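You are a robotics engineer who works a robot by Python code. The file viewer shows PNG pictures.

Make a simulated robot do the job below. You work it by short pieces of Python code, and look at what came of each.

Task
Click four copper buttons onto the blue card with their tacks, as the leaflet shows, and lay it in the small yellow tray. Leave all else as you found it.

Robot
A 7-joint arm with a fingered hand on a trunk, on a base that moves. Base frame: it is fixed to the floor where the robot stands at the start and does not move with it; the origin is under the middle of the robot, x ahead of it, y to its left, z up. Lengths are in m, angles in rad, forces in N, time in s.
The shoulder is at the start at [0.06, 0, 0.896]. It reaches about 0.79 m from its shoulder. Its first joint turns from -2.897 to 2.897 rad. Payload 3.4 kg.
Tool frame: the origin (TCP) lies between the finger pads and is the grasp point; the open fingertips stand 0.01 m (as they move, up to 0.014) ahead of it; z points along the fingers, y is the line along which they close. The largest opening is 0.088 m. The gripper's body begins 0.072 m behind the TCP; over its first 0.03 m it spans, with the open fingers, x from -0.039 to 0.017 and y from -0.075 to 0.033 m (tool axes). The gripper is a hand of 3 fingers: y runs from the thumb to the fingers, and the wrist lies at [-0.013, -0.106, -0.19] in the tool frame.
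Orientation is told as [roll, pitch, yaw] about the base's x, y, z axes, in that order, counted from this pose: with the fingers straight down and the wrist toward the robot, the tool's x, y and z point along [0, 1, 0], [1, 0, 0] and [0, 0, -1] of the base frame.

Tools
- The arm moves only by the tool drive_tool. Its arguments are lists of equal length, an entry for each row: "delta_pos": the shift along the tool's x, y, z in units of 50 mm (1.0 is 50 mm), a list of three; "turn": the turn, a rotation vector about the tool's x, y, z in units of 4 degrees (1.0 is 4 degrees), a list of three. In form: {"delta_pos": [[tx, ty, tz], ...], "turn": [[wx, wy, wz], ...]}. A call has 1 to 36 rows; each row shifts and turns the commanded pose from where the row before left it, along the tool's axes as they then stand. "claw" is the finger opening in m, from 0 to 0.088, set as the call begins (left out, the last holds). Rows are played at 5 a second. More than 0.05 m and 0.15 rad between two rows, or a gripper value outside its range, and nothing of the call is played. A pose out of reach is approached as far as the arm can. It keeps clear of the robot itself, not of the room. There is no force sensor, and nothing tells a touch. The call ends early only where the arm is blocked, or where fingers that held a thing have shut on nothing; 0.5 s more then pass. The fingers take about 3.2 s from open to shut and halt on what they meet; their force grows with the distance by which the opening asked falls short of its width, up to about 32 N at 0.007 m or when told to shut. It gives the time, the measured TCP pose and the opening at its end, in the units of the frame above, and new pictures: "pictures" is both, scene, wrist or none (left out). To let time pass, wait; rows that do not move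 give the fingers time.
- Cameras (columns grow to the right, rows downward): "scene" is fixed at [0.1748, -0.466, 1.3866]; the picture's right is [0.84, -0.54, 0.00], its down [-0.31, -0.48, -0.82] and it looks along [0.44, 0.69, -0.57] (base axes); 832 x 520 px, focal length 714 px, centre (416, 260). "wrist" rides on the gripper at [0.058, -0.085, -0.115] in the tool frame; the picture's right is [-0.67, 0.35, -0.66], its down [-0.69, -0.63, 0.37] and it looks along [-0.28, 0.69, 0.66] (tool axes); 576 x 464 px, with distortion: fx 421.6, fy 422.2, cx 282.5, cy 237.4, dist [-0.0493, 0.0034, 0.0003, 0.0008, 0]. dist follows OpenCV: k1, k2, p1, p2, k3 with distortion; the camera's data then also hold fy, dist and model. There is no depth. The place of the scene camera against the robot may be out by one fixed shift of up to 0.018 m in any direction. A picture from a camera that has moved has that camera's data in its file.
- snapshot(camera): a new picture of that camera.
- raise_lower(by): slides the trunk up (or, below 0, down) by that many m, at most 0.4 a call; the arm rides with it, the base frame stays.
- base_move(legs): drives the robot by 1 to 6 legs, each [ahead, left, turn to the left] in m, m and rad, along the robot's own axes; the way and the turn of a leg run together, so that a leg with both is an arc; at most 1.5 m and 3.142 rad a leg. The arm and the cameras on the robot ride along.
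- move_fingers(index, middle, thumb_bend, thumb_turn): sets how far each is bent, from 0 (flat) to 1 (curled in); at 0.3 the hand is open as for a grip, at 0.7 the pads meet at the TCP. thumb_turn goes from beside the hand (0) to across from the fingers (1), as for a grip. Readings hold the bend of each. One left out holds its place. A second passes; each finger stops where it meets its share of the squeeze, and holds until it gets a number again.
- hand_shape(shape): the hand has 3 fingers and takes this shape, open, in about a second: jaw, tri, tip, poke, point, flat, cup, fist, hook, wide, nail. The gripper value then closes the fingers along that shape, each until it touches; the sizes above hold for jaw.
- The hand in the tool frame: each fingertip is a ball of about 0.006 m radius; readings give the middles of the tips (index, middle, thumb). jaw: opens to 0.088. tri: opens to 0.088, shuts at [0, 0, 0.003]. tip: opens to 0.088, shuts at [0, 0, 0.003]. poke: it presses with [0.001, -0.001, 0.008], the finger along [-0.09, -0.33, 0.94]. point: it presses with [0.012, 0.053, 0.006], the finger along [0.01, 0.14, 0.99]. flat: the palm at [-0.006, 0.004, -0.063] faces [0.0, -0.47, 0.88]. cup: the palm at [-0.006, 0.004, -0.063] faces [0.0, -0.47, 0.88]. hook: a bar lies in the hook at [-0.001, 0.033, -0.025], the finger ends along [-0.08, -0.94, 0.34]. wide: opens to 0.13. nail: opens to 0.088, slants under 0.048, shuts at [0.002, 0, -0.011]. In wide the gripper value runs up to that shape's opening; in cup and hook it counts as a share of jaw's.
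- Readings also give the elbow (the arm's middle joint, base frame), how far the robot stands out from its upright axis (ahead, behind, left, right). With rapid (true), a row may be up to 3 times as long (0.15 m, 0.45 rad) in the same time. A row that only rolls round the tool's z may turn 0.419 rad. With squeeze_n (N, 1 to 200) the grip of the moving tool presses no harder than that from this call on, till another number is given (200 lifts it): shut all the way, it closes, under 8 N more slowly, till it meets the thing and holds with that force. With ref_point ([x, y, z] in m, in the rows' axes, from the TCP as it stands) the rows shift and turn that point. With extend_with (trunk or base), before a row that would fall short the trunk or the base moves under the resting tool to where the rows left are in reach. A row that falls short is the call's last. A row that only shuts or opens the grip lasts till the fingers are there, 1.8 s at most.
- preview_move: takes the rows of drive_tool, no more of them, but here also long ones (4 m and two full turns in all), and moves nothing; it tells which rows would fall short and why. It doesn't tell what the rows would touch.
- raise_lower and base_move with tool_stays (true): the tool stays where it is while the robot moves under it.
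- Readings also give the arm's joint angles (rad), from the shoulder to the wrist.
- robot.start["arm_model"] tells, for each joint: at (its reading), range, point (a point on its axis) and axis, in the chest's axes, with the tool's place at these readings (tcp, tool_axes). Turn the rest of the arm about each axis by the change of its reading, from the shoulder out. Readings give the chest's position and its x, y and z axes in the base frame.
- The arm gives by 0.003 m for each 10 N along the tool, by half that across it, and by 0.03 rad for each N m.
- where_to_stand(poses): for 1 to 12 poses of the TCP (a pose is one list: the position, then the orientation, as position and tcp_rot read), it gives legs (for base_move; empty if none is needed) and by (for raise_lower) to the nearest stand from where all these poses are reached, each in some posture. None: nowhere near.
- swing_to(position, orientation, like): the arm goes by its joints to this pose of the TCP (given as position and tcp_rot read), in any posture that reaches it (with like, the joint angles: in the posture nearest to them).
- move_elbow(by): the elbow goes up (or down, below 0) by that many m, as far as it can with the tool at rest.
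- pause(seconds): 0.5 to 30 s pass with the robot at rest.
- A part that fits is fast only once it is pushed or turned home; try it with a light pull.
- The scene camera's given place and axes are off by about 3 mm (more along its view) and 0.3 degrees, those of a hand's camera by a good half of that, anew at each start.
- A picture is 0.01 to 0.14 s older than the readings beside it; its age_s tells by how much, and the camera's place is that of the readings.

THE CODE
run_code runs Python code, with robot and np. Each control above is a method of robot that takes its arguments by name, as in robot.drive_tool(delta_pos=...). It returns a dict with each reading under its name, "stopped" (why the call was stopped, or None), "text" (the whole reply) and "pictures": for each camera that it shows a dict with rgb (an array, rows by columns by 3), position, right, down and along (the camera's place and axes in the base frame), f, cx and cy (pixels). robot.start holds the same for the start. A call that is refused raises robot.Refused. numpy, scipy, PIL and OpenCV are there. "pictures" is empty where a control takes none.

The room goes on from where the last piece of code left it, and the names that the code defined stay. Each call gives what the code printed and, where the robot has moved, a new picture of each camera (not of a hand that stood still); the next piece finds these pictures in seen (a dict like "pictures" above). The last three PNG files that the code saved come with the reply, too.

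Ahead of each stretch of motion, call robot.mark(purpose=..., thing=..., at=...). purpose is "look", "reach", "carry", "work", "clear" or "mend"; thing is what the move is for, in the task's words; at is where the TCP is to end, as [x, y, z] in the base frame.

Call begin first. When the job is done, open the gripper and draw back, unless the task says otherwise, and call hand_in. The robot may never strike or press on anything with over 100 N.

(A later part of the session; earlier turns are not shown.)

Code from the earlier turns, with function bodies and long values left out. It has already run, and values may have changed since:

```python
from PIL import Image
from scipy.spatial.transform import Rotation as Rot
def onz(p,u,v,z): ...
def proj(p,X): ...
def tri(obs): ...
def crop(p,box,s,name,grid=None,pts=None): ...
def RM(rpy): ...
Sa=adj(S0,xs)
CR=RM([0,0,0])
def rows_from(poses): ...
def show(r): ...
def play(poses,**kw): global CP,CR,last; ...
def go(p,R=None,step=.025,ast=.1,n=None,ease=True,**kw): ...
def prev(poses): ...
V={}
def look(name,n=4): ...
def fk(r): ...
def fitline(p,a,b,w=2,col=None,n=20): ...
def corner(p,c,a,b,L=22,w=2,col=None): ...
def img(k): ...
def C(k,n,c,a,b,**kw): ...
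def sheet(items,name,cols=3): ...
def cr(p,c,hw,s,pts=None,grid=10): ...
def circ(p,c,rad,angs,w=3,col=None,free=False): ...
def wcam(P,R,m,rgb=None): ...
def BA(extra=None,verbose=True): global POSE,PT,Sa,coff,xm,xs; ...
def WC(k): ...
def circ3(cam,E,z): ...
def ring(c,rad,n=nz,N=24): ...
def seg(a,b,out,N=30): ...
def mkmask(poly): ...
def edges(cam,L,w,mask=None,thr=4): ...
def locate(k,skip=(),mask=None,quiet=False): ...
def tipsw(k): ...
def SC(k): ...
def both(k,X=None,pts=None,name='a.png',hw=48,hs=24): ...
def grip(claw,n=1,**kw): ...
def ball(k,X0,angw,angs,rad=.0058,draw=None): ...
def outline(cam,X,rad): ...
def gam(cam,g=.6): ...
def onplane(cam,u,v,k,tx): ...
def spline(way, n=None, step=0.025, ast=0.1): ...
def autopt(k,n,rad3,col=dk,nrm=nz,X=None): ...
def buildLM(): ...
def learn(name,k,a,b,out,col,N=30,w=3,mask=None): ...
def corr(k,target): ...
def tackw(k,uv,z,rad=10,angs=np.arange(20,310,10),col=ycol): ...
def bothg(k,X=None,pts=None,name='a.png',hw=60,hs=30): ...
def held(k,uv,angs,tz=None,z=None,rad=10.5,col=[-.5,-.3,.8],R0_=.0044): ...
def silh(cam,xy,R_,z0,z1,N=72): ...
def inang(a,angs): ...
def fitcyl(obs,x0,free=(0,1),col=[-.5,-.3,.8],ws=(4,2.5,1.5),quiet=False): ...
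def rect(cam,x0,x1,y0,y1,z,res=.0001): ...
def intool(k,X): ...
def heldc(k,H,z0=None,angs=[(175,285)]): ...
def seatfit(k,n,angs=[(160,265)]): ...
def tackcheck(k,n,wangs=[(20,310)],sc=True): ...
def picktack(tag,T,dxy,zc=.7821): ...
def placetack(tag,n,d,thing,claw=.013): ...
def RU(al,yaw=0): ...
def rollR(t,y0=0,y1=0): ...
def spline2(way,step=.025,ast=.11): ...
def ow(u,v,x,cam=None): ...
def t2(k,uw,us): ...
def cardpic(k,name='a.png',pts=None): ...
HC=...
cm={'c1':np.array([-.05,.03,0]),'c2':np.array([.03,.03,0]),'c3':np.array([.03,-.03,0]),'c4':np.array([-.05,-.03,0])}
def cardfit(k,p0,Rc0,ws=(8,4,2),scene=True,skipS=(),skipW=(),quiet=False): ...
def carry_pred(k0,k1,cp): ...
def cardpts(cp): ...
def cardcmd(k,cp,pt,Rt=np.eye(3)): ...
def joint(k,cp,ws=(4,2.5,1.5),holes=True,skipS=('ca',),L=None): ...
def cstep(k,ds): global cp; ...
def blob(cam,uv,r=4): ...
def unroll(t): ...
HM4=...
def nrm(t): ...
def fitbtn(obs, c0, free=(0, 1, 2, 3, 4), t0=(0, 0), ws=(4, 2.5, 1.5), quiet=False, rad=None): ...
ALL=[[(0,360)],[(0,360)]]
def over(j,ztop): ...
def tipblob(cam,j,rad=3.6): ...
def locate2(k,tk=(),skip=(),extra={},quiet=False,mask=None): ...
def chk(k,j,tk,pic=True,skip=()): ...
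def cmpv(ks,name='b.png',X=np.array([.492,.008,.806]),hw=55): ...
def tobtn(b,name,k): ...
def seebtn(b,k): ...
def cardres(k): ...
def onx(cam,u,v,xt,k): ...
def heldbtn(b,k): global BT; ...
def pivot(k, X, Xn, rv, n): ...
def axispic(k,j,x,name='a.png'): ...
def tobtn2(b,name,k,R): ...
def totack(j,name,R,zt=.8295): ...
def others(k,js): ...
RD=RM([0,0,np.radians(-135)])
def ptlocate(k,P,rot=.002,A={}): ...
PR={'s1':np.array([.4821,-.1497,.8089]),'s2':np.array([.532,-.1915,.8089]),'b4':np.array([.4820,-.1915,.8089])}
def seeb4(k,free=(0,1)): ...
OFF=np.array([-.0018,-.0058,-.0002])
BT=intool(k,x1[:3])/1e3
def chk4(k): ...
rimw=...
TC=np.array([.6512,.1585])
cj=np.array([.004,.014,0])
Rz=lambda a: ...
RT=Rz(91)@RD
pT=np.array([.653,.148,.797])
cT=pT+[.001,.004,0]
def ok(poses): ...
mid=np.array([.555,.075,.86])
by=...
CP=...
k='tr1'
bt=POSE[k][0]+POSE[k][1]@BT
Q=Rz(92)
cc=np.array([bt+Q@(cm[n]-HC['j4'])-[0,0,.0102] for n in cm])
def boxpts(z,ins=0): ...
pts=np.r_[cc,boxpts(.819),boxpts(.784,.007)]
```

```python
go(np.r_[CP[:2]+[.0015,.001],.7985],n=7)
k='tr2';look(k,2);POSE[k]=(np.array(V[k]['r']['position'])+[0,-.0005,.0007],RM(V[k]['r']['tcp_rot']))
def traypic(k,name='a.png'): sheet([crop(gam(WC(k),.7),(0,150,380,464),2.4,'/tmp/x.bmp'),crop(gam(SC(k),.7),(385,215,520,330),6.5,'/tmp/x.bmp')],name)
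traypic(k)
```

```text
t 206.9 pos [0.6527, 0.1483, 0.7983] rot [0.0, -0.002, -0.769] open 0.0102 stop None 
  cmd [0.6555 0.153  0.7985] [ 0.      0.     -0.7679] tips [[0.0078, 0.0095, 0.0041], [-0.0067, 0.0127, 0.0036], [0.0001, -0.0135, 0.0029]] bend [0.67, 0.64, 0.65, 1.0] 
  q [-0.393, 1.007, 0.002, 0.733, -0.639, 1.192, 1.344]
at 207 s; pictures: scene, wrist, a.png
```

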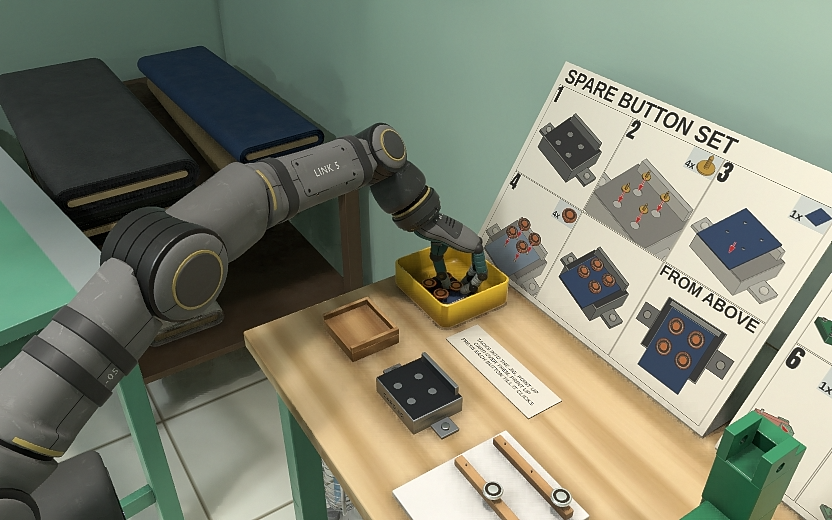

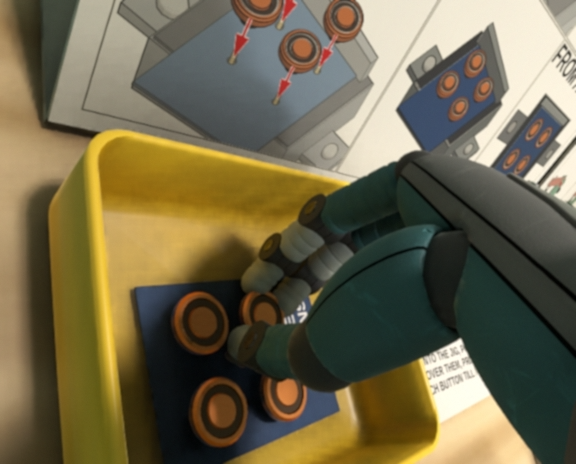

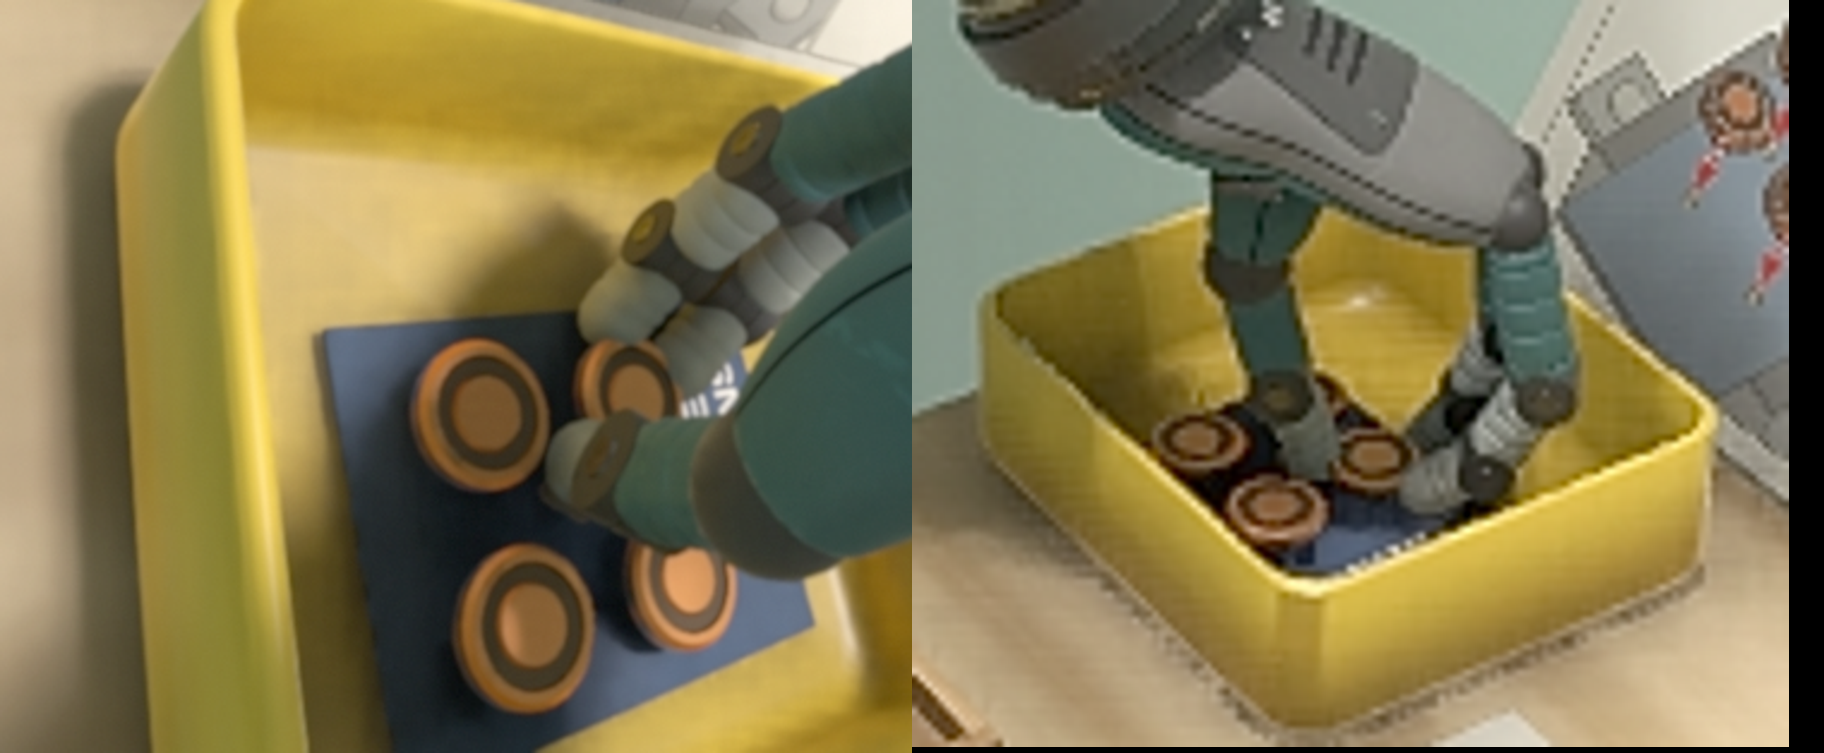

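```python
go(CP+[.0025,.001,-.0025],n=2)
k='tr3';look(k,2);POSE[k]=(np.array(V[k]['r']['position'])+[0,-.0005,.0007],RM(V[k]['r']['tcp_rot']))
traypic(k)
```

```text
t 207.9 pos [0.6538, 0.1497, 0.7959] rot [0.0, -0.002, -0.769] open 0.0105 stop None 
  cmd [0.658 0.154 0.796] [ 0.      0.     -0.7679] tips [[0.0078, 0.0095, 0.0041], [-0.0067, 0.0127, 0.0036], [0.0011, -0.0131, 0.0035]] bend [0.67, 0.64, 0.65, 1.0] 
  q [-0.394, 1.04, 0.003, 0.677, -0.637, 1.211, 1.332]
at 208 s; pictures: scene, wrist, a.png
```

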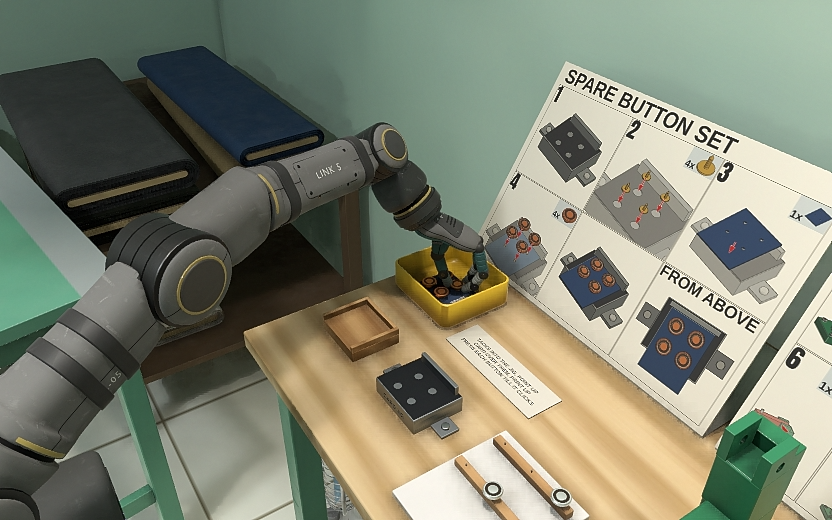

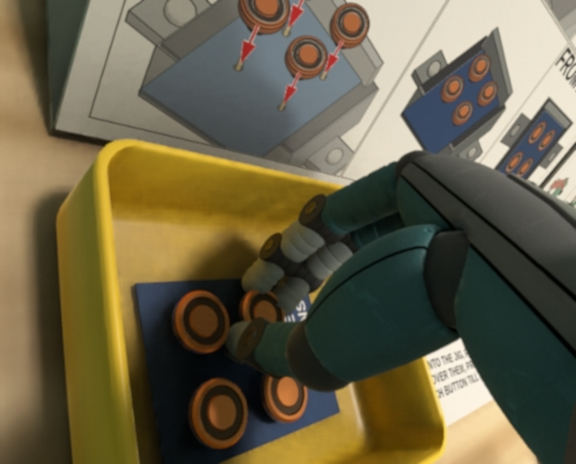

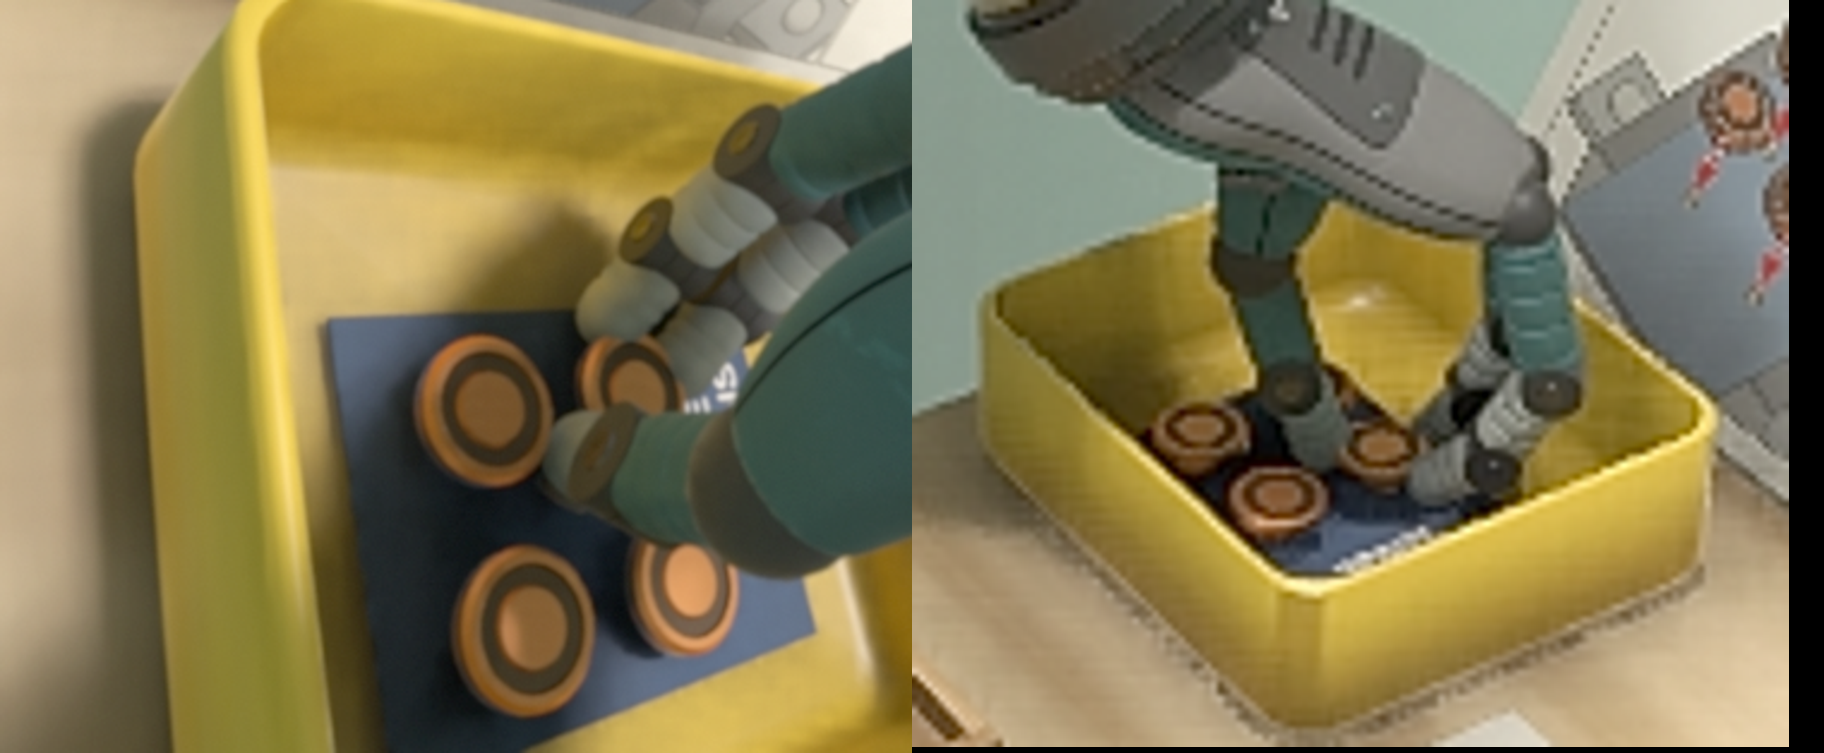

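```python
robot.mark(purpose='clear',thing='blue card with four buttons',at=[.60,.125,.89])
grip(.0245)
k='tr4';look(k,2);POSE[k]=(np.array(V[k]['r']['position'])+[0,-.0005,.0007],RM(V[k]['r']['tcp_rot']))
traypic(k)
```

```text
t 210.2 pos [0.6563, 0.1498, 0.7953] rot [0.0, 0.0, -0.769] open 0.0235 stop None 
  cmd [0.658 0.154 0.796] [ 0.      0.     -0.7679] tips [[0.0067, 0.0139, 0.002], [-0.0082, 0.016, 0.0019], [0.001, -0.0108, 0.0009]] bend [0.64, 0.62, 0.62, 1.0] 
  q [-0.394, 1.042, 0.005, 0.677, -0.635, 1.21, 1.333]
at 210 s; pictures: scene, wrist, a.png
```

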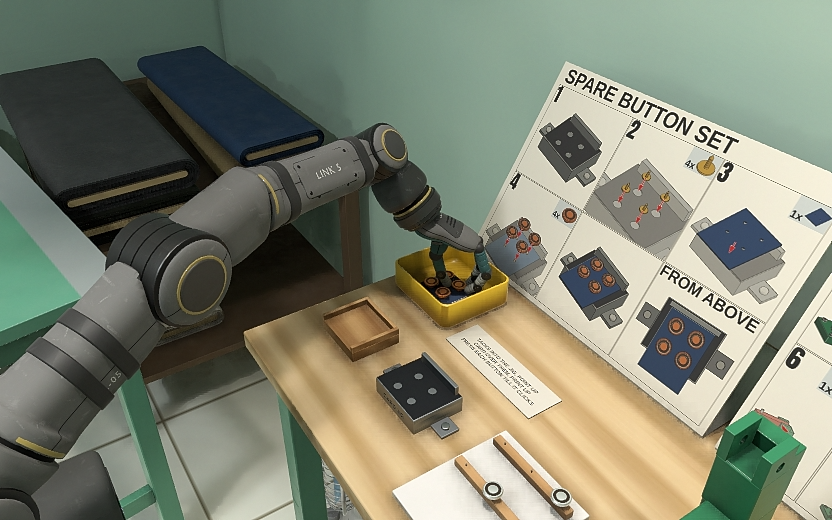

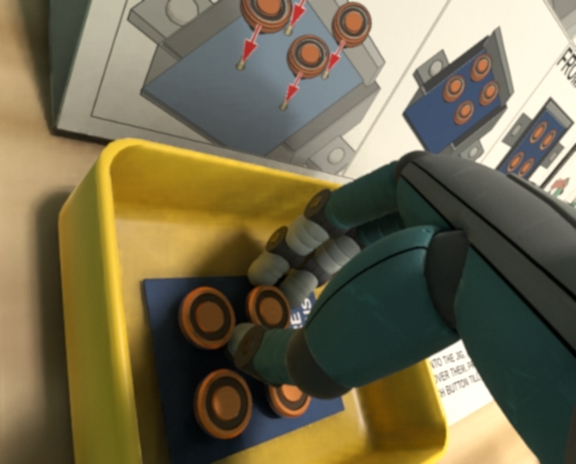

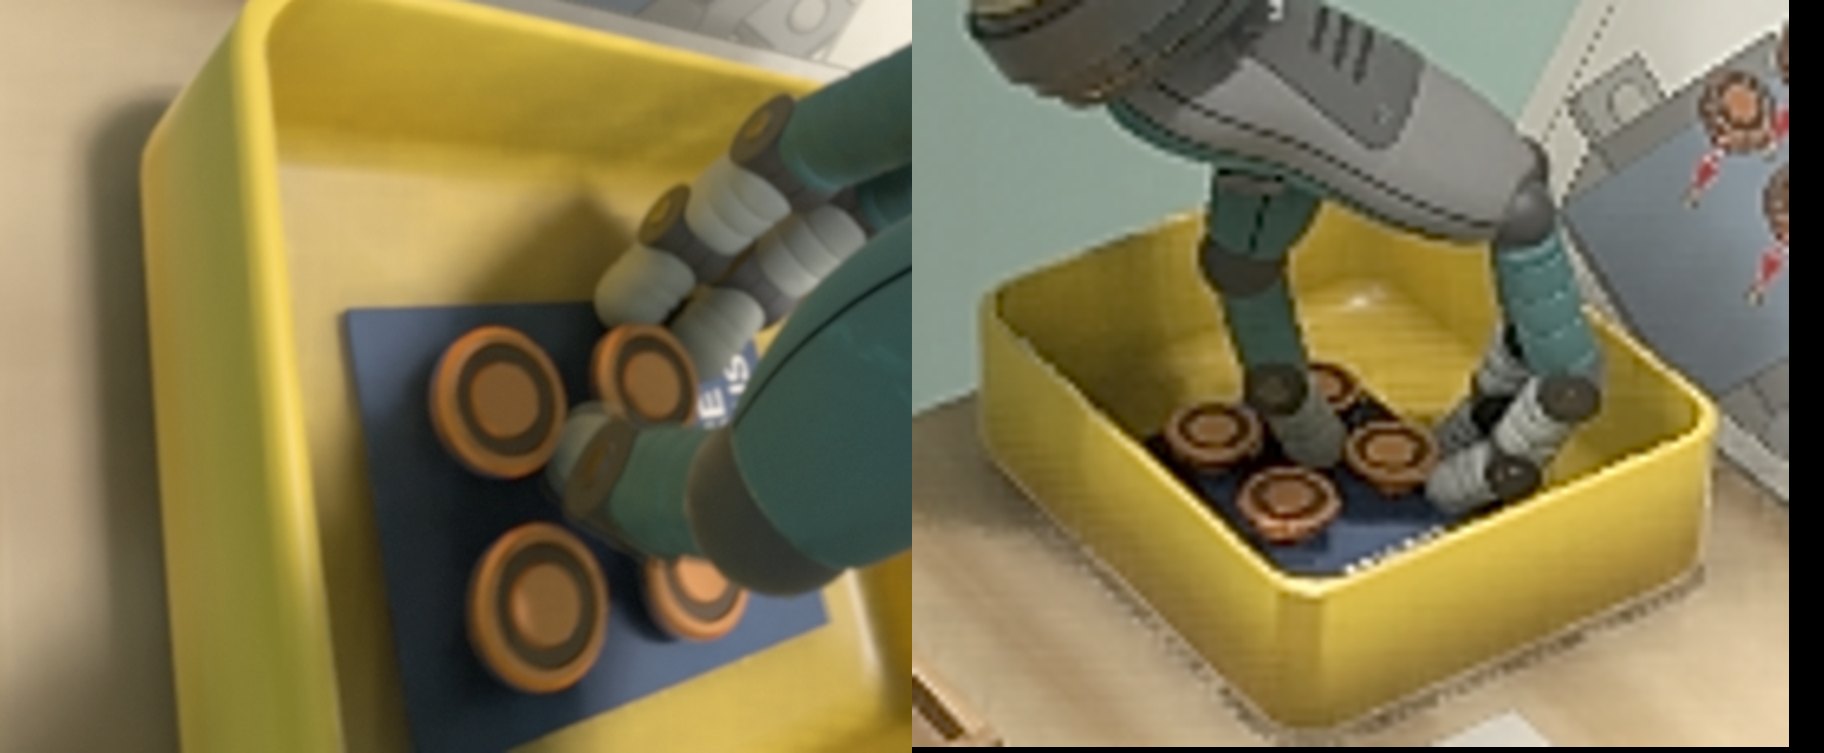

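```python
play([(CP+np.array(d),CR) for d in ([.0003,-.0003,.002],[.0008,-.0008,.005],[.001,-.001,.010],[.001,-.001,.018])])
k='tr5';look(k,4);POSE[k]=(np.array(V[k]['r']['position'])+[0,-.0005,.0007],RM(V[k]['r']['tcp_rot']))
traypic(k)
```

```text
t 211.6 pos [0.6577, 0.1468, 0.8129] rot [0.0, 0.0, -0.769] open 0.0266 stop None 
  cmd [0.659 0.153 0.814] [ 0.      0.     -0.7679] tips [[0.007, 0.0175, 0.0035], [-0.0079, 0.0173, 0.0026], [0.0002, -0.0197, 0.0012]] bend [0.59, 0.6, 0.58, 1.0] 
  q [-0.389, 1.04, 0.007, 0.625, -0.627, 1.251, 1.295]
at 212 s; pictures: scene, wrist, a.png
```

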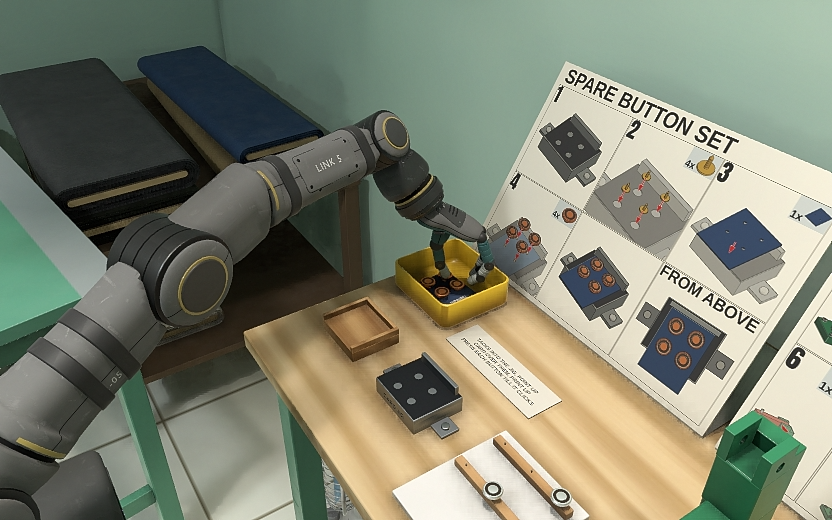

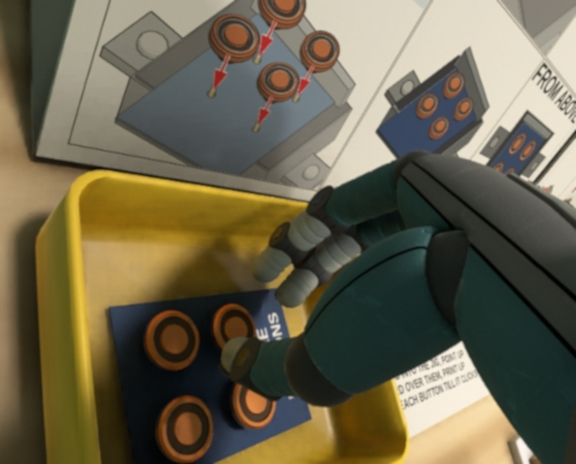

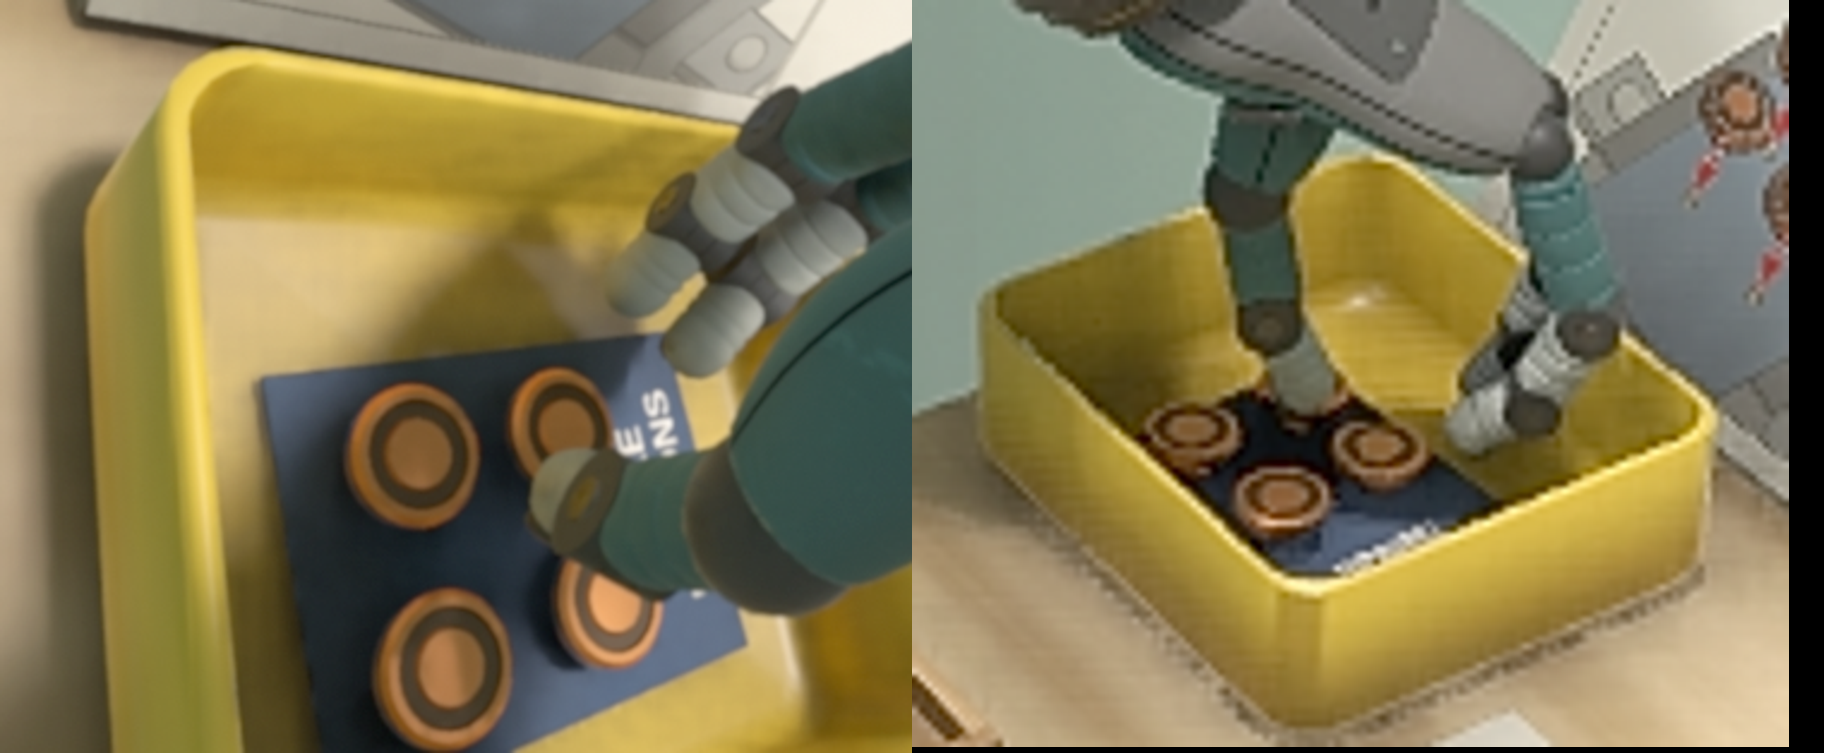

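```python
pF=np.array([.585,.075,.90]);RF=RM([0,0,np.radians(-30)])
print(proj(wcam(pF,RF,xm),np.array([[.61,.11,.786],[.61,.19,.786],[.67,.19,.786],[.67,.11,.786]])))
best=None
for yw in (-40,-30,-20,-10):
  for px in (.58,.60,.62):
    for py in (.08,.10,.12):
      for pz in (.87,.885):
        u=proj(wcam(np.array([px,py,pz]),RM([0,0,np.radians(yw)]),xm),np.array([[a,b,z] for a in (.612,.64,.672) for b in (.11,.15,.19) for z in (.786,.796)]))
        if (u>12).all() and (u[:,0]<560).all() and (u[:,1]<450).all() and not HM4[u[:,1].astype(int),u[:,0].astype(int)].any():
            c=np.linalg.norm(np.array([px,py,pz])-CP)+abs(yw+44)*.001-(pz-.87)*1.5
            if best is None or c<best[0]: best=(c,yw,px,py,pz)
print(best)
```

```text
[[  76.2299  307.4394]
 [-112.8619  271.7267]
 [ -65.4547  158.8473]
 [  95.35    209.7767]]
(np.float64(0.0995357077803796), -20, 0.6, 0.12, 0.885)
at 212 s; pictures: none, as the robot has not moved
```

```python
pF=np.array([.592,.122,.893]);RF=RM([0,0,np.radians(-20)])
robot.mark(purpose='clear',thing='blue card with four buttons',at=pF.tolist())
go(CP+[-.005,0,.026],n=2)
play(spline([(CP+[-.012,-.004,.018],CR),(pF+[.001,.004,0],RF)]),claw=.06,squeeze_n=200)
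k='fin';look(k,4);POSE[k]=(np.array(V[k]['r']['position'])+[0,-.0005,.0007],RM(V[k]['r']['tcp_rot']))
sheet([crop(gam(WC(k),.8),(0,130,300,400),3,'/tmp/x.bmp',grid=20),crop(gam(SC(k),.8),(385,215,520,330),6.5,'/tmp/x.bmp',grid=10)],'a.png')
sheet([Image.fromarray(V['start']['s']['rgb']),Image.fromarray(V[k]['s']['rgb'])],'b.png')
```

```text
t 212.5 pos [0.6528, 0.1482, 0.8391] rot [0.0, 0.0, -0.769] open 0.0267 stop None 
  cmd [0.654 0.153 0.84 ] [ 0.      0.     -0.7679] tips [[0.007, 0.0175, 0.0035], [-0.0079, 0.0173, 0.0026], [0.0002, -0.0197, 0.0012]] bend [0.59, 0.6, 0.58, 1.0] 
  q [-0.394, 1.004, 0.009, 0.604, -0.62, 1.302, 1.267]
t 214.2 pos [0.5903, 0.1233, 0.8915] rot [0.001, -0.006, -0.349] open 0.0579 stop None 
  cmd [0.593 0.126 0.893] [ 0.      0.     -0.3491] tips [[0.007, 0.0365, 0.0026], [-0.0085, 0.0358, 0.0028], [0.0009, -0.0373, 0.0021]] bend [0.43, 0.43, 0.44, 0.99] 
  q [-0.227, 0.431, 0.143, 1.372, -0.599, 0.895, 0.967]
at 214 s; pictures: scene, wrist, a.png, b.png
```

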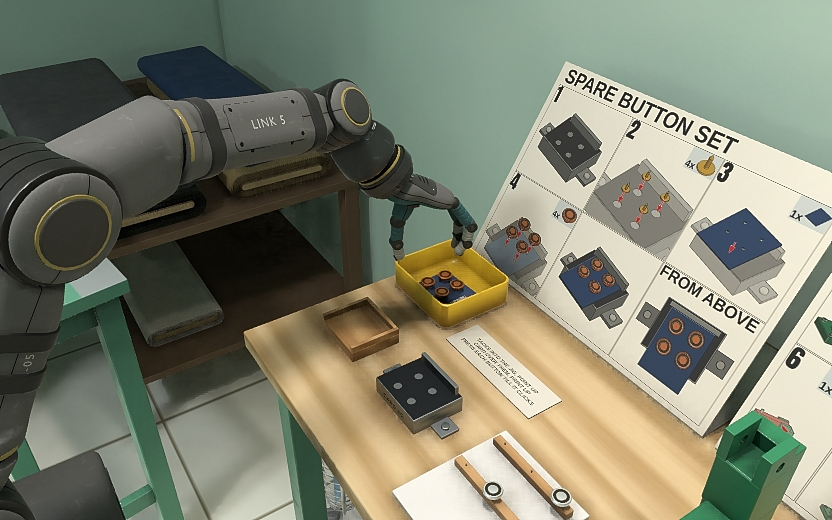

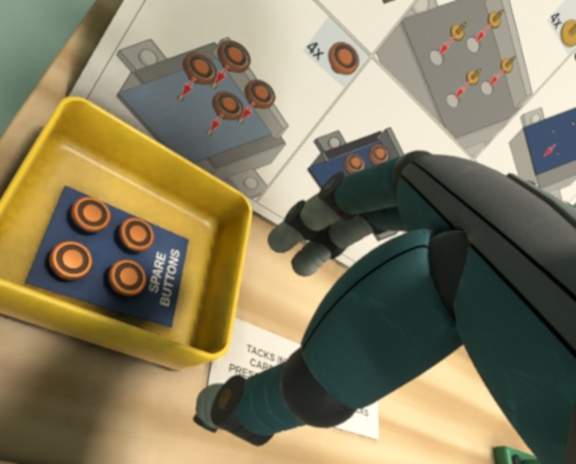

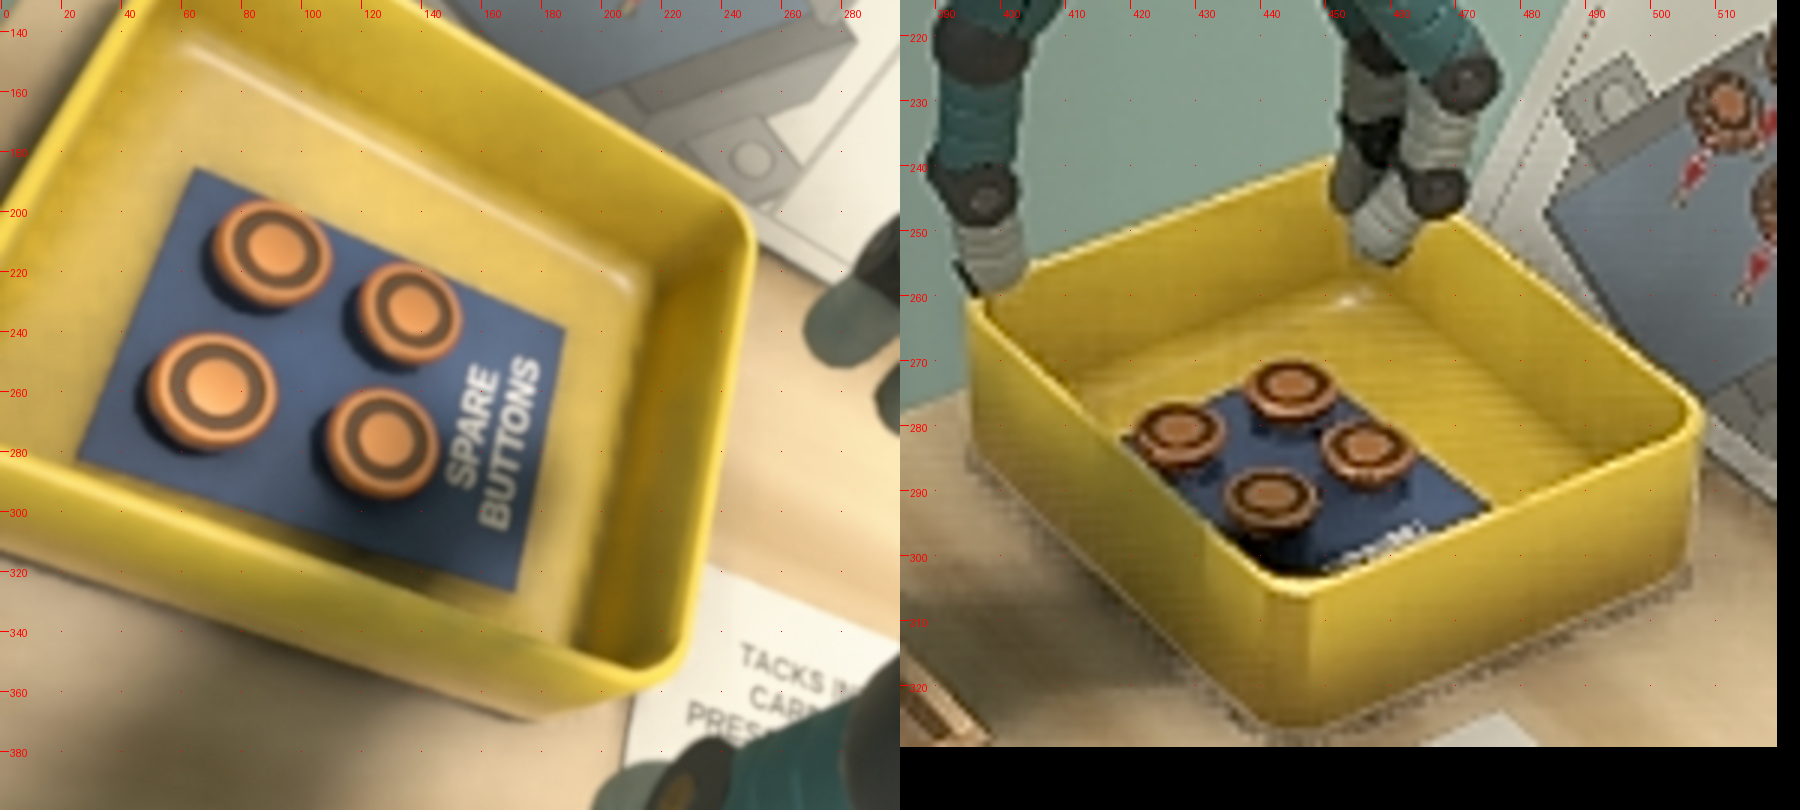

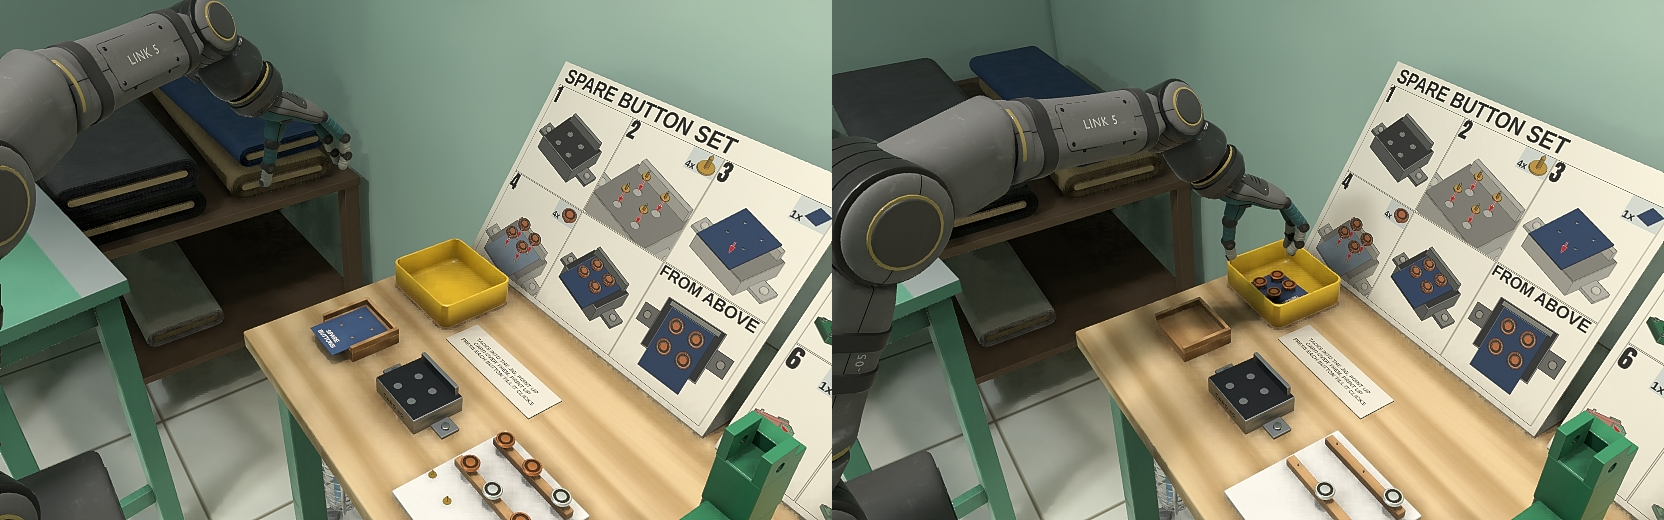

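```python
k='fin'
for j,(w,s) in dict(j3=((91,214),(444.5,273.7)),j4=((136.7,233.7),(456.5,283.3)),j2=((71.5,258.7),(427.5,280.7)),j1=((127.7,276),(441.5,290.5))).items():
    X,e=tri([(WC(k),*w),(Sa,*s)]);print(j,end=' ');fitbtn([(WC(k),ALL),(SC(k),ALL)],X)
print('card corners',[onz(WC(k),*u,.786).round(4) for u in [(64.3,185),(188.3,239),(171,326.5),(24.5,282.5)]])
print(tri([(WC(k),188.3,239),(Sa,475.7,292.7)]))
for kk in ('start','fin'):
    for n in ('s1','s2'): fitbtn([(SC(kk),ALL)],PR[n],free=(0,1))
```

```text
j3 btn c [654.75 175.66 797.09] tilt deg [-0.3  0.2] r [4.96 7.8  4.81 8.21] med 0.09 192
j4 btn c [655.59 148.77 797.06] tilt deg [ 0.5 -0.9] r [4.95 7.71 4.72 7.87] med 0.12 192
j2 btn c [625.66 175.57 797.17] tilt deg [0.9 0. ] r [4.92 7.82 4.79 8.  ] med 0.09 192
j1 btn c [628.82 145.89 797.07] tilt deg [-0.4  0.4] r [4.94 7.78 4.78 7.74] med 0.09 192
card corners [array([0.6698, 0.1933, 0.786 ]), array([0.6747, 0.1134, 0.786 ]), array([0.615, 0.11 , 0.786]), array([0.6096, 0.1898, 0.786 ])]
(array([0.6661, 0.1183, 0.7967]), [0.0011904266292239913, 0.001190426629224175])
btn c [ 482.11 -149.71  808.9 ] tilt deg [0. 0.] r [5.01 7.76] med 0.08 96
btn c [ 532.01 -191.69  808.9 ] tilt deg [0. 0.] r [5.07 7.73] med 0.09 96
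btn c [ 482.28 -150.11  808.9 ] tilt deg [0. 0.] r [5.03 7.74] med 0.08 96
btn c [ 532.01 -191.69  808.9 ] tilt deg [0. 0.] r [5.07 7.73] med 0.09 96
at 214 s; pictures: none, as the robot has not moved
```

Request:
hand_in()

```text
Handed in.
```

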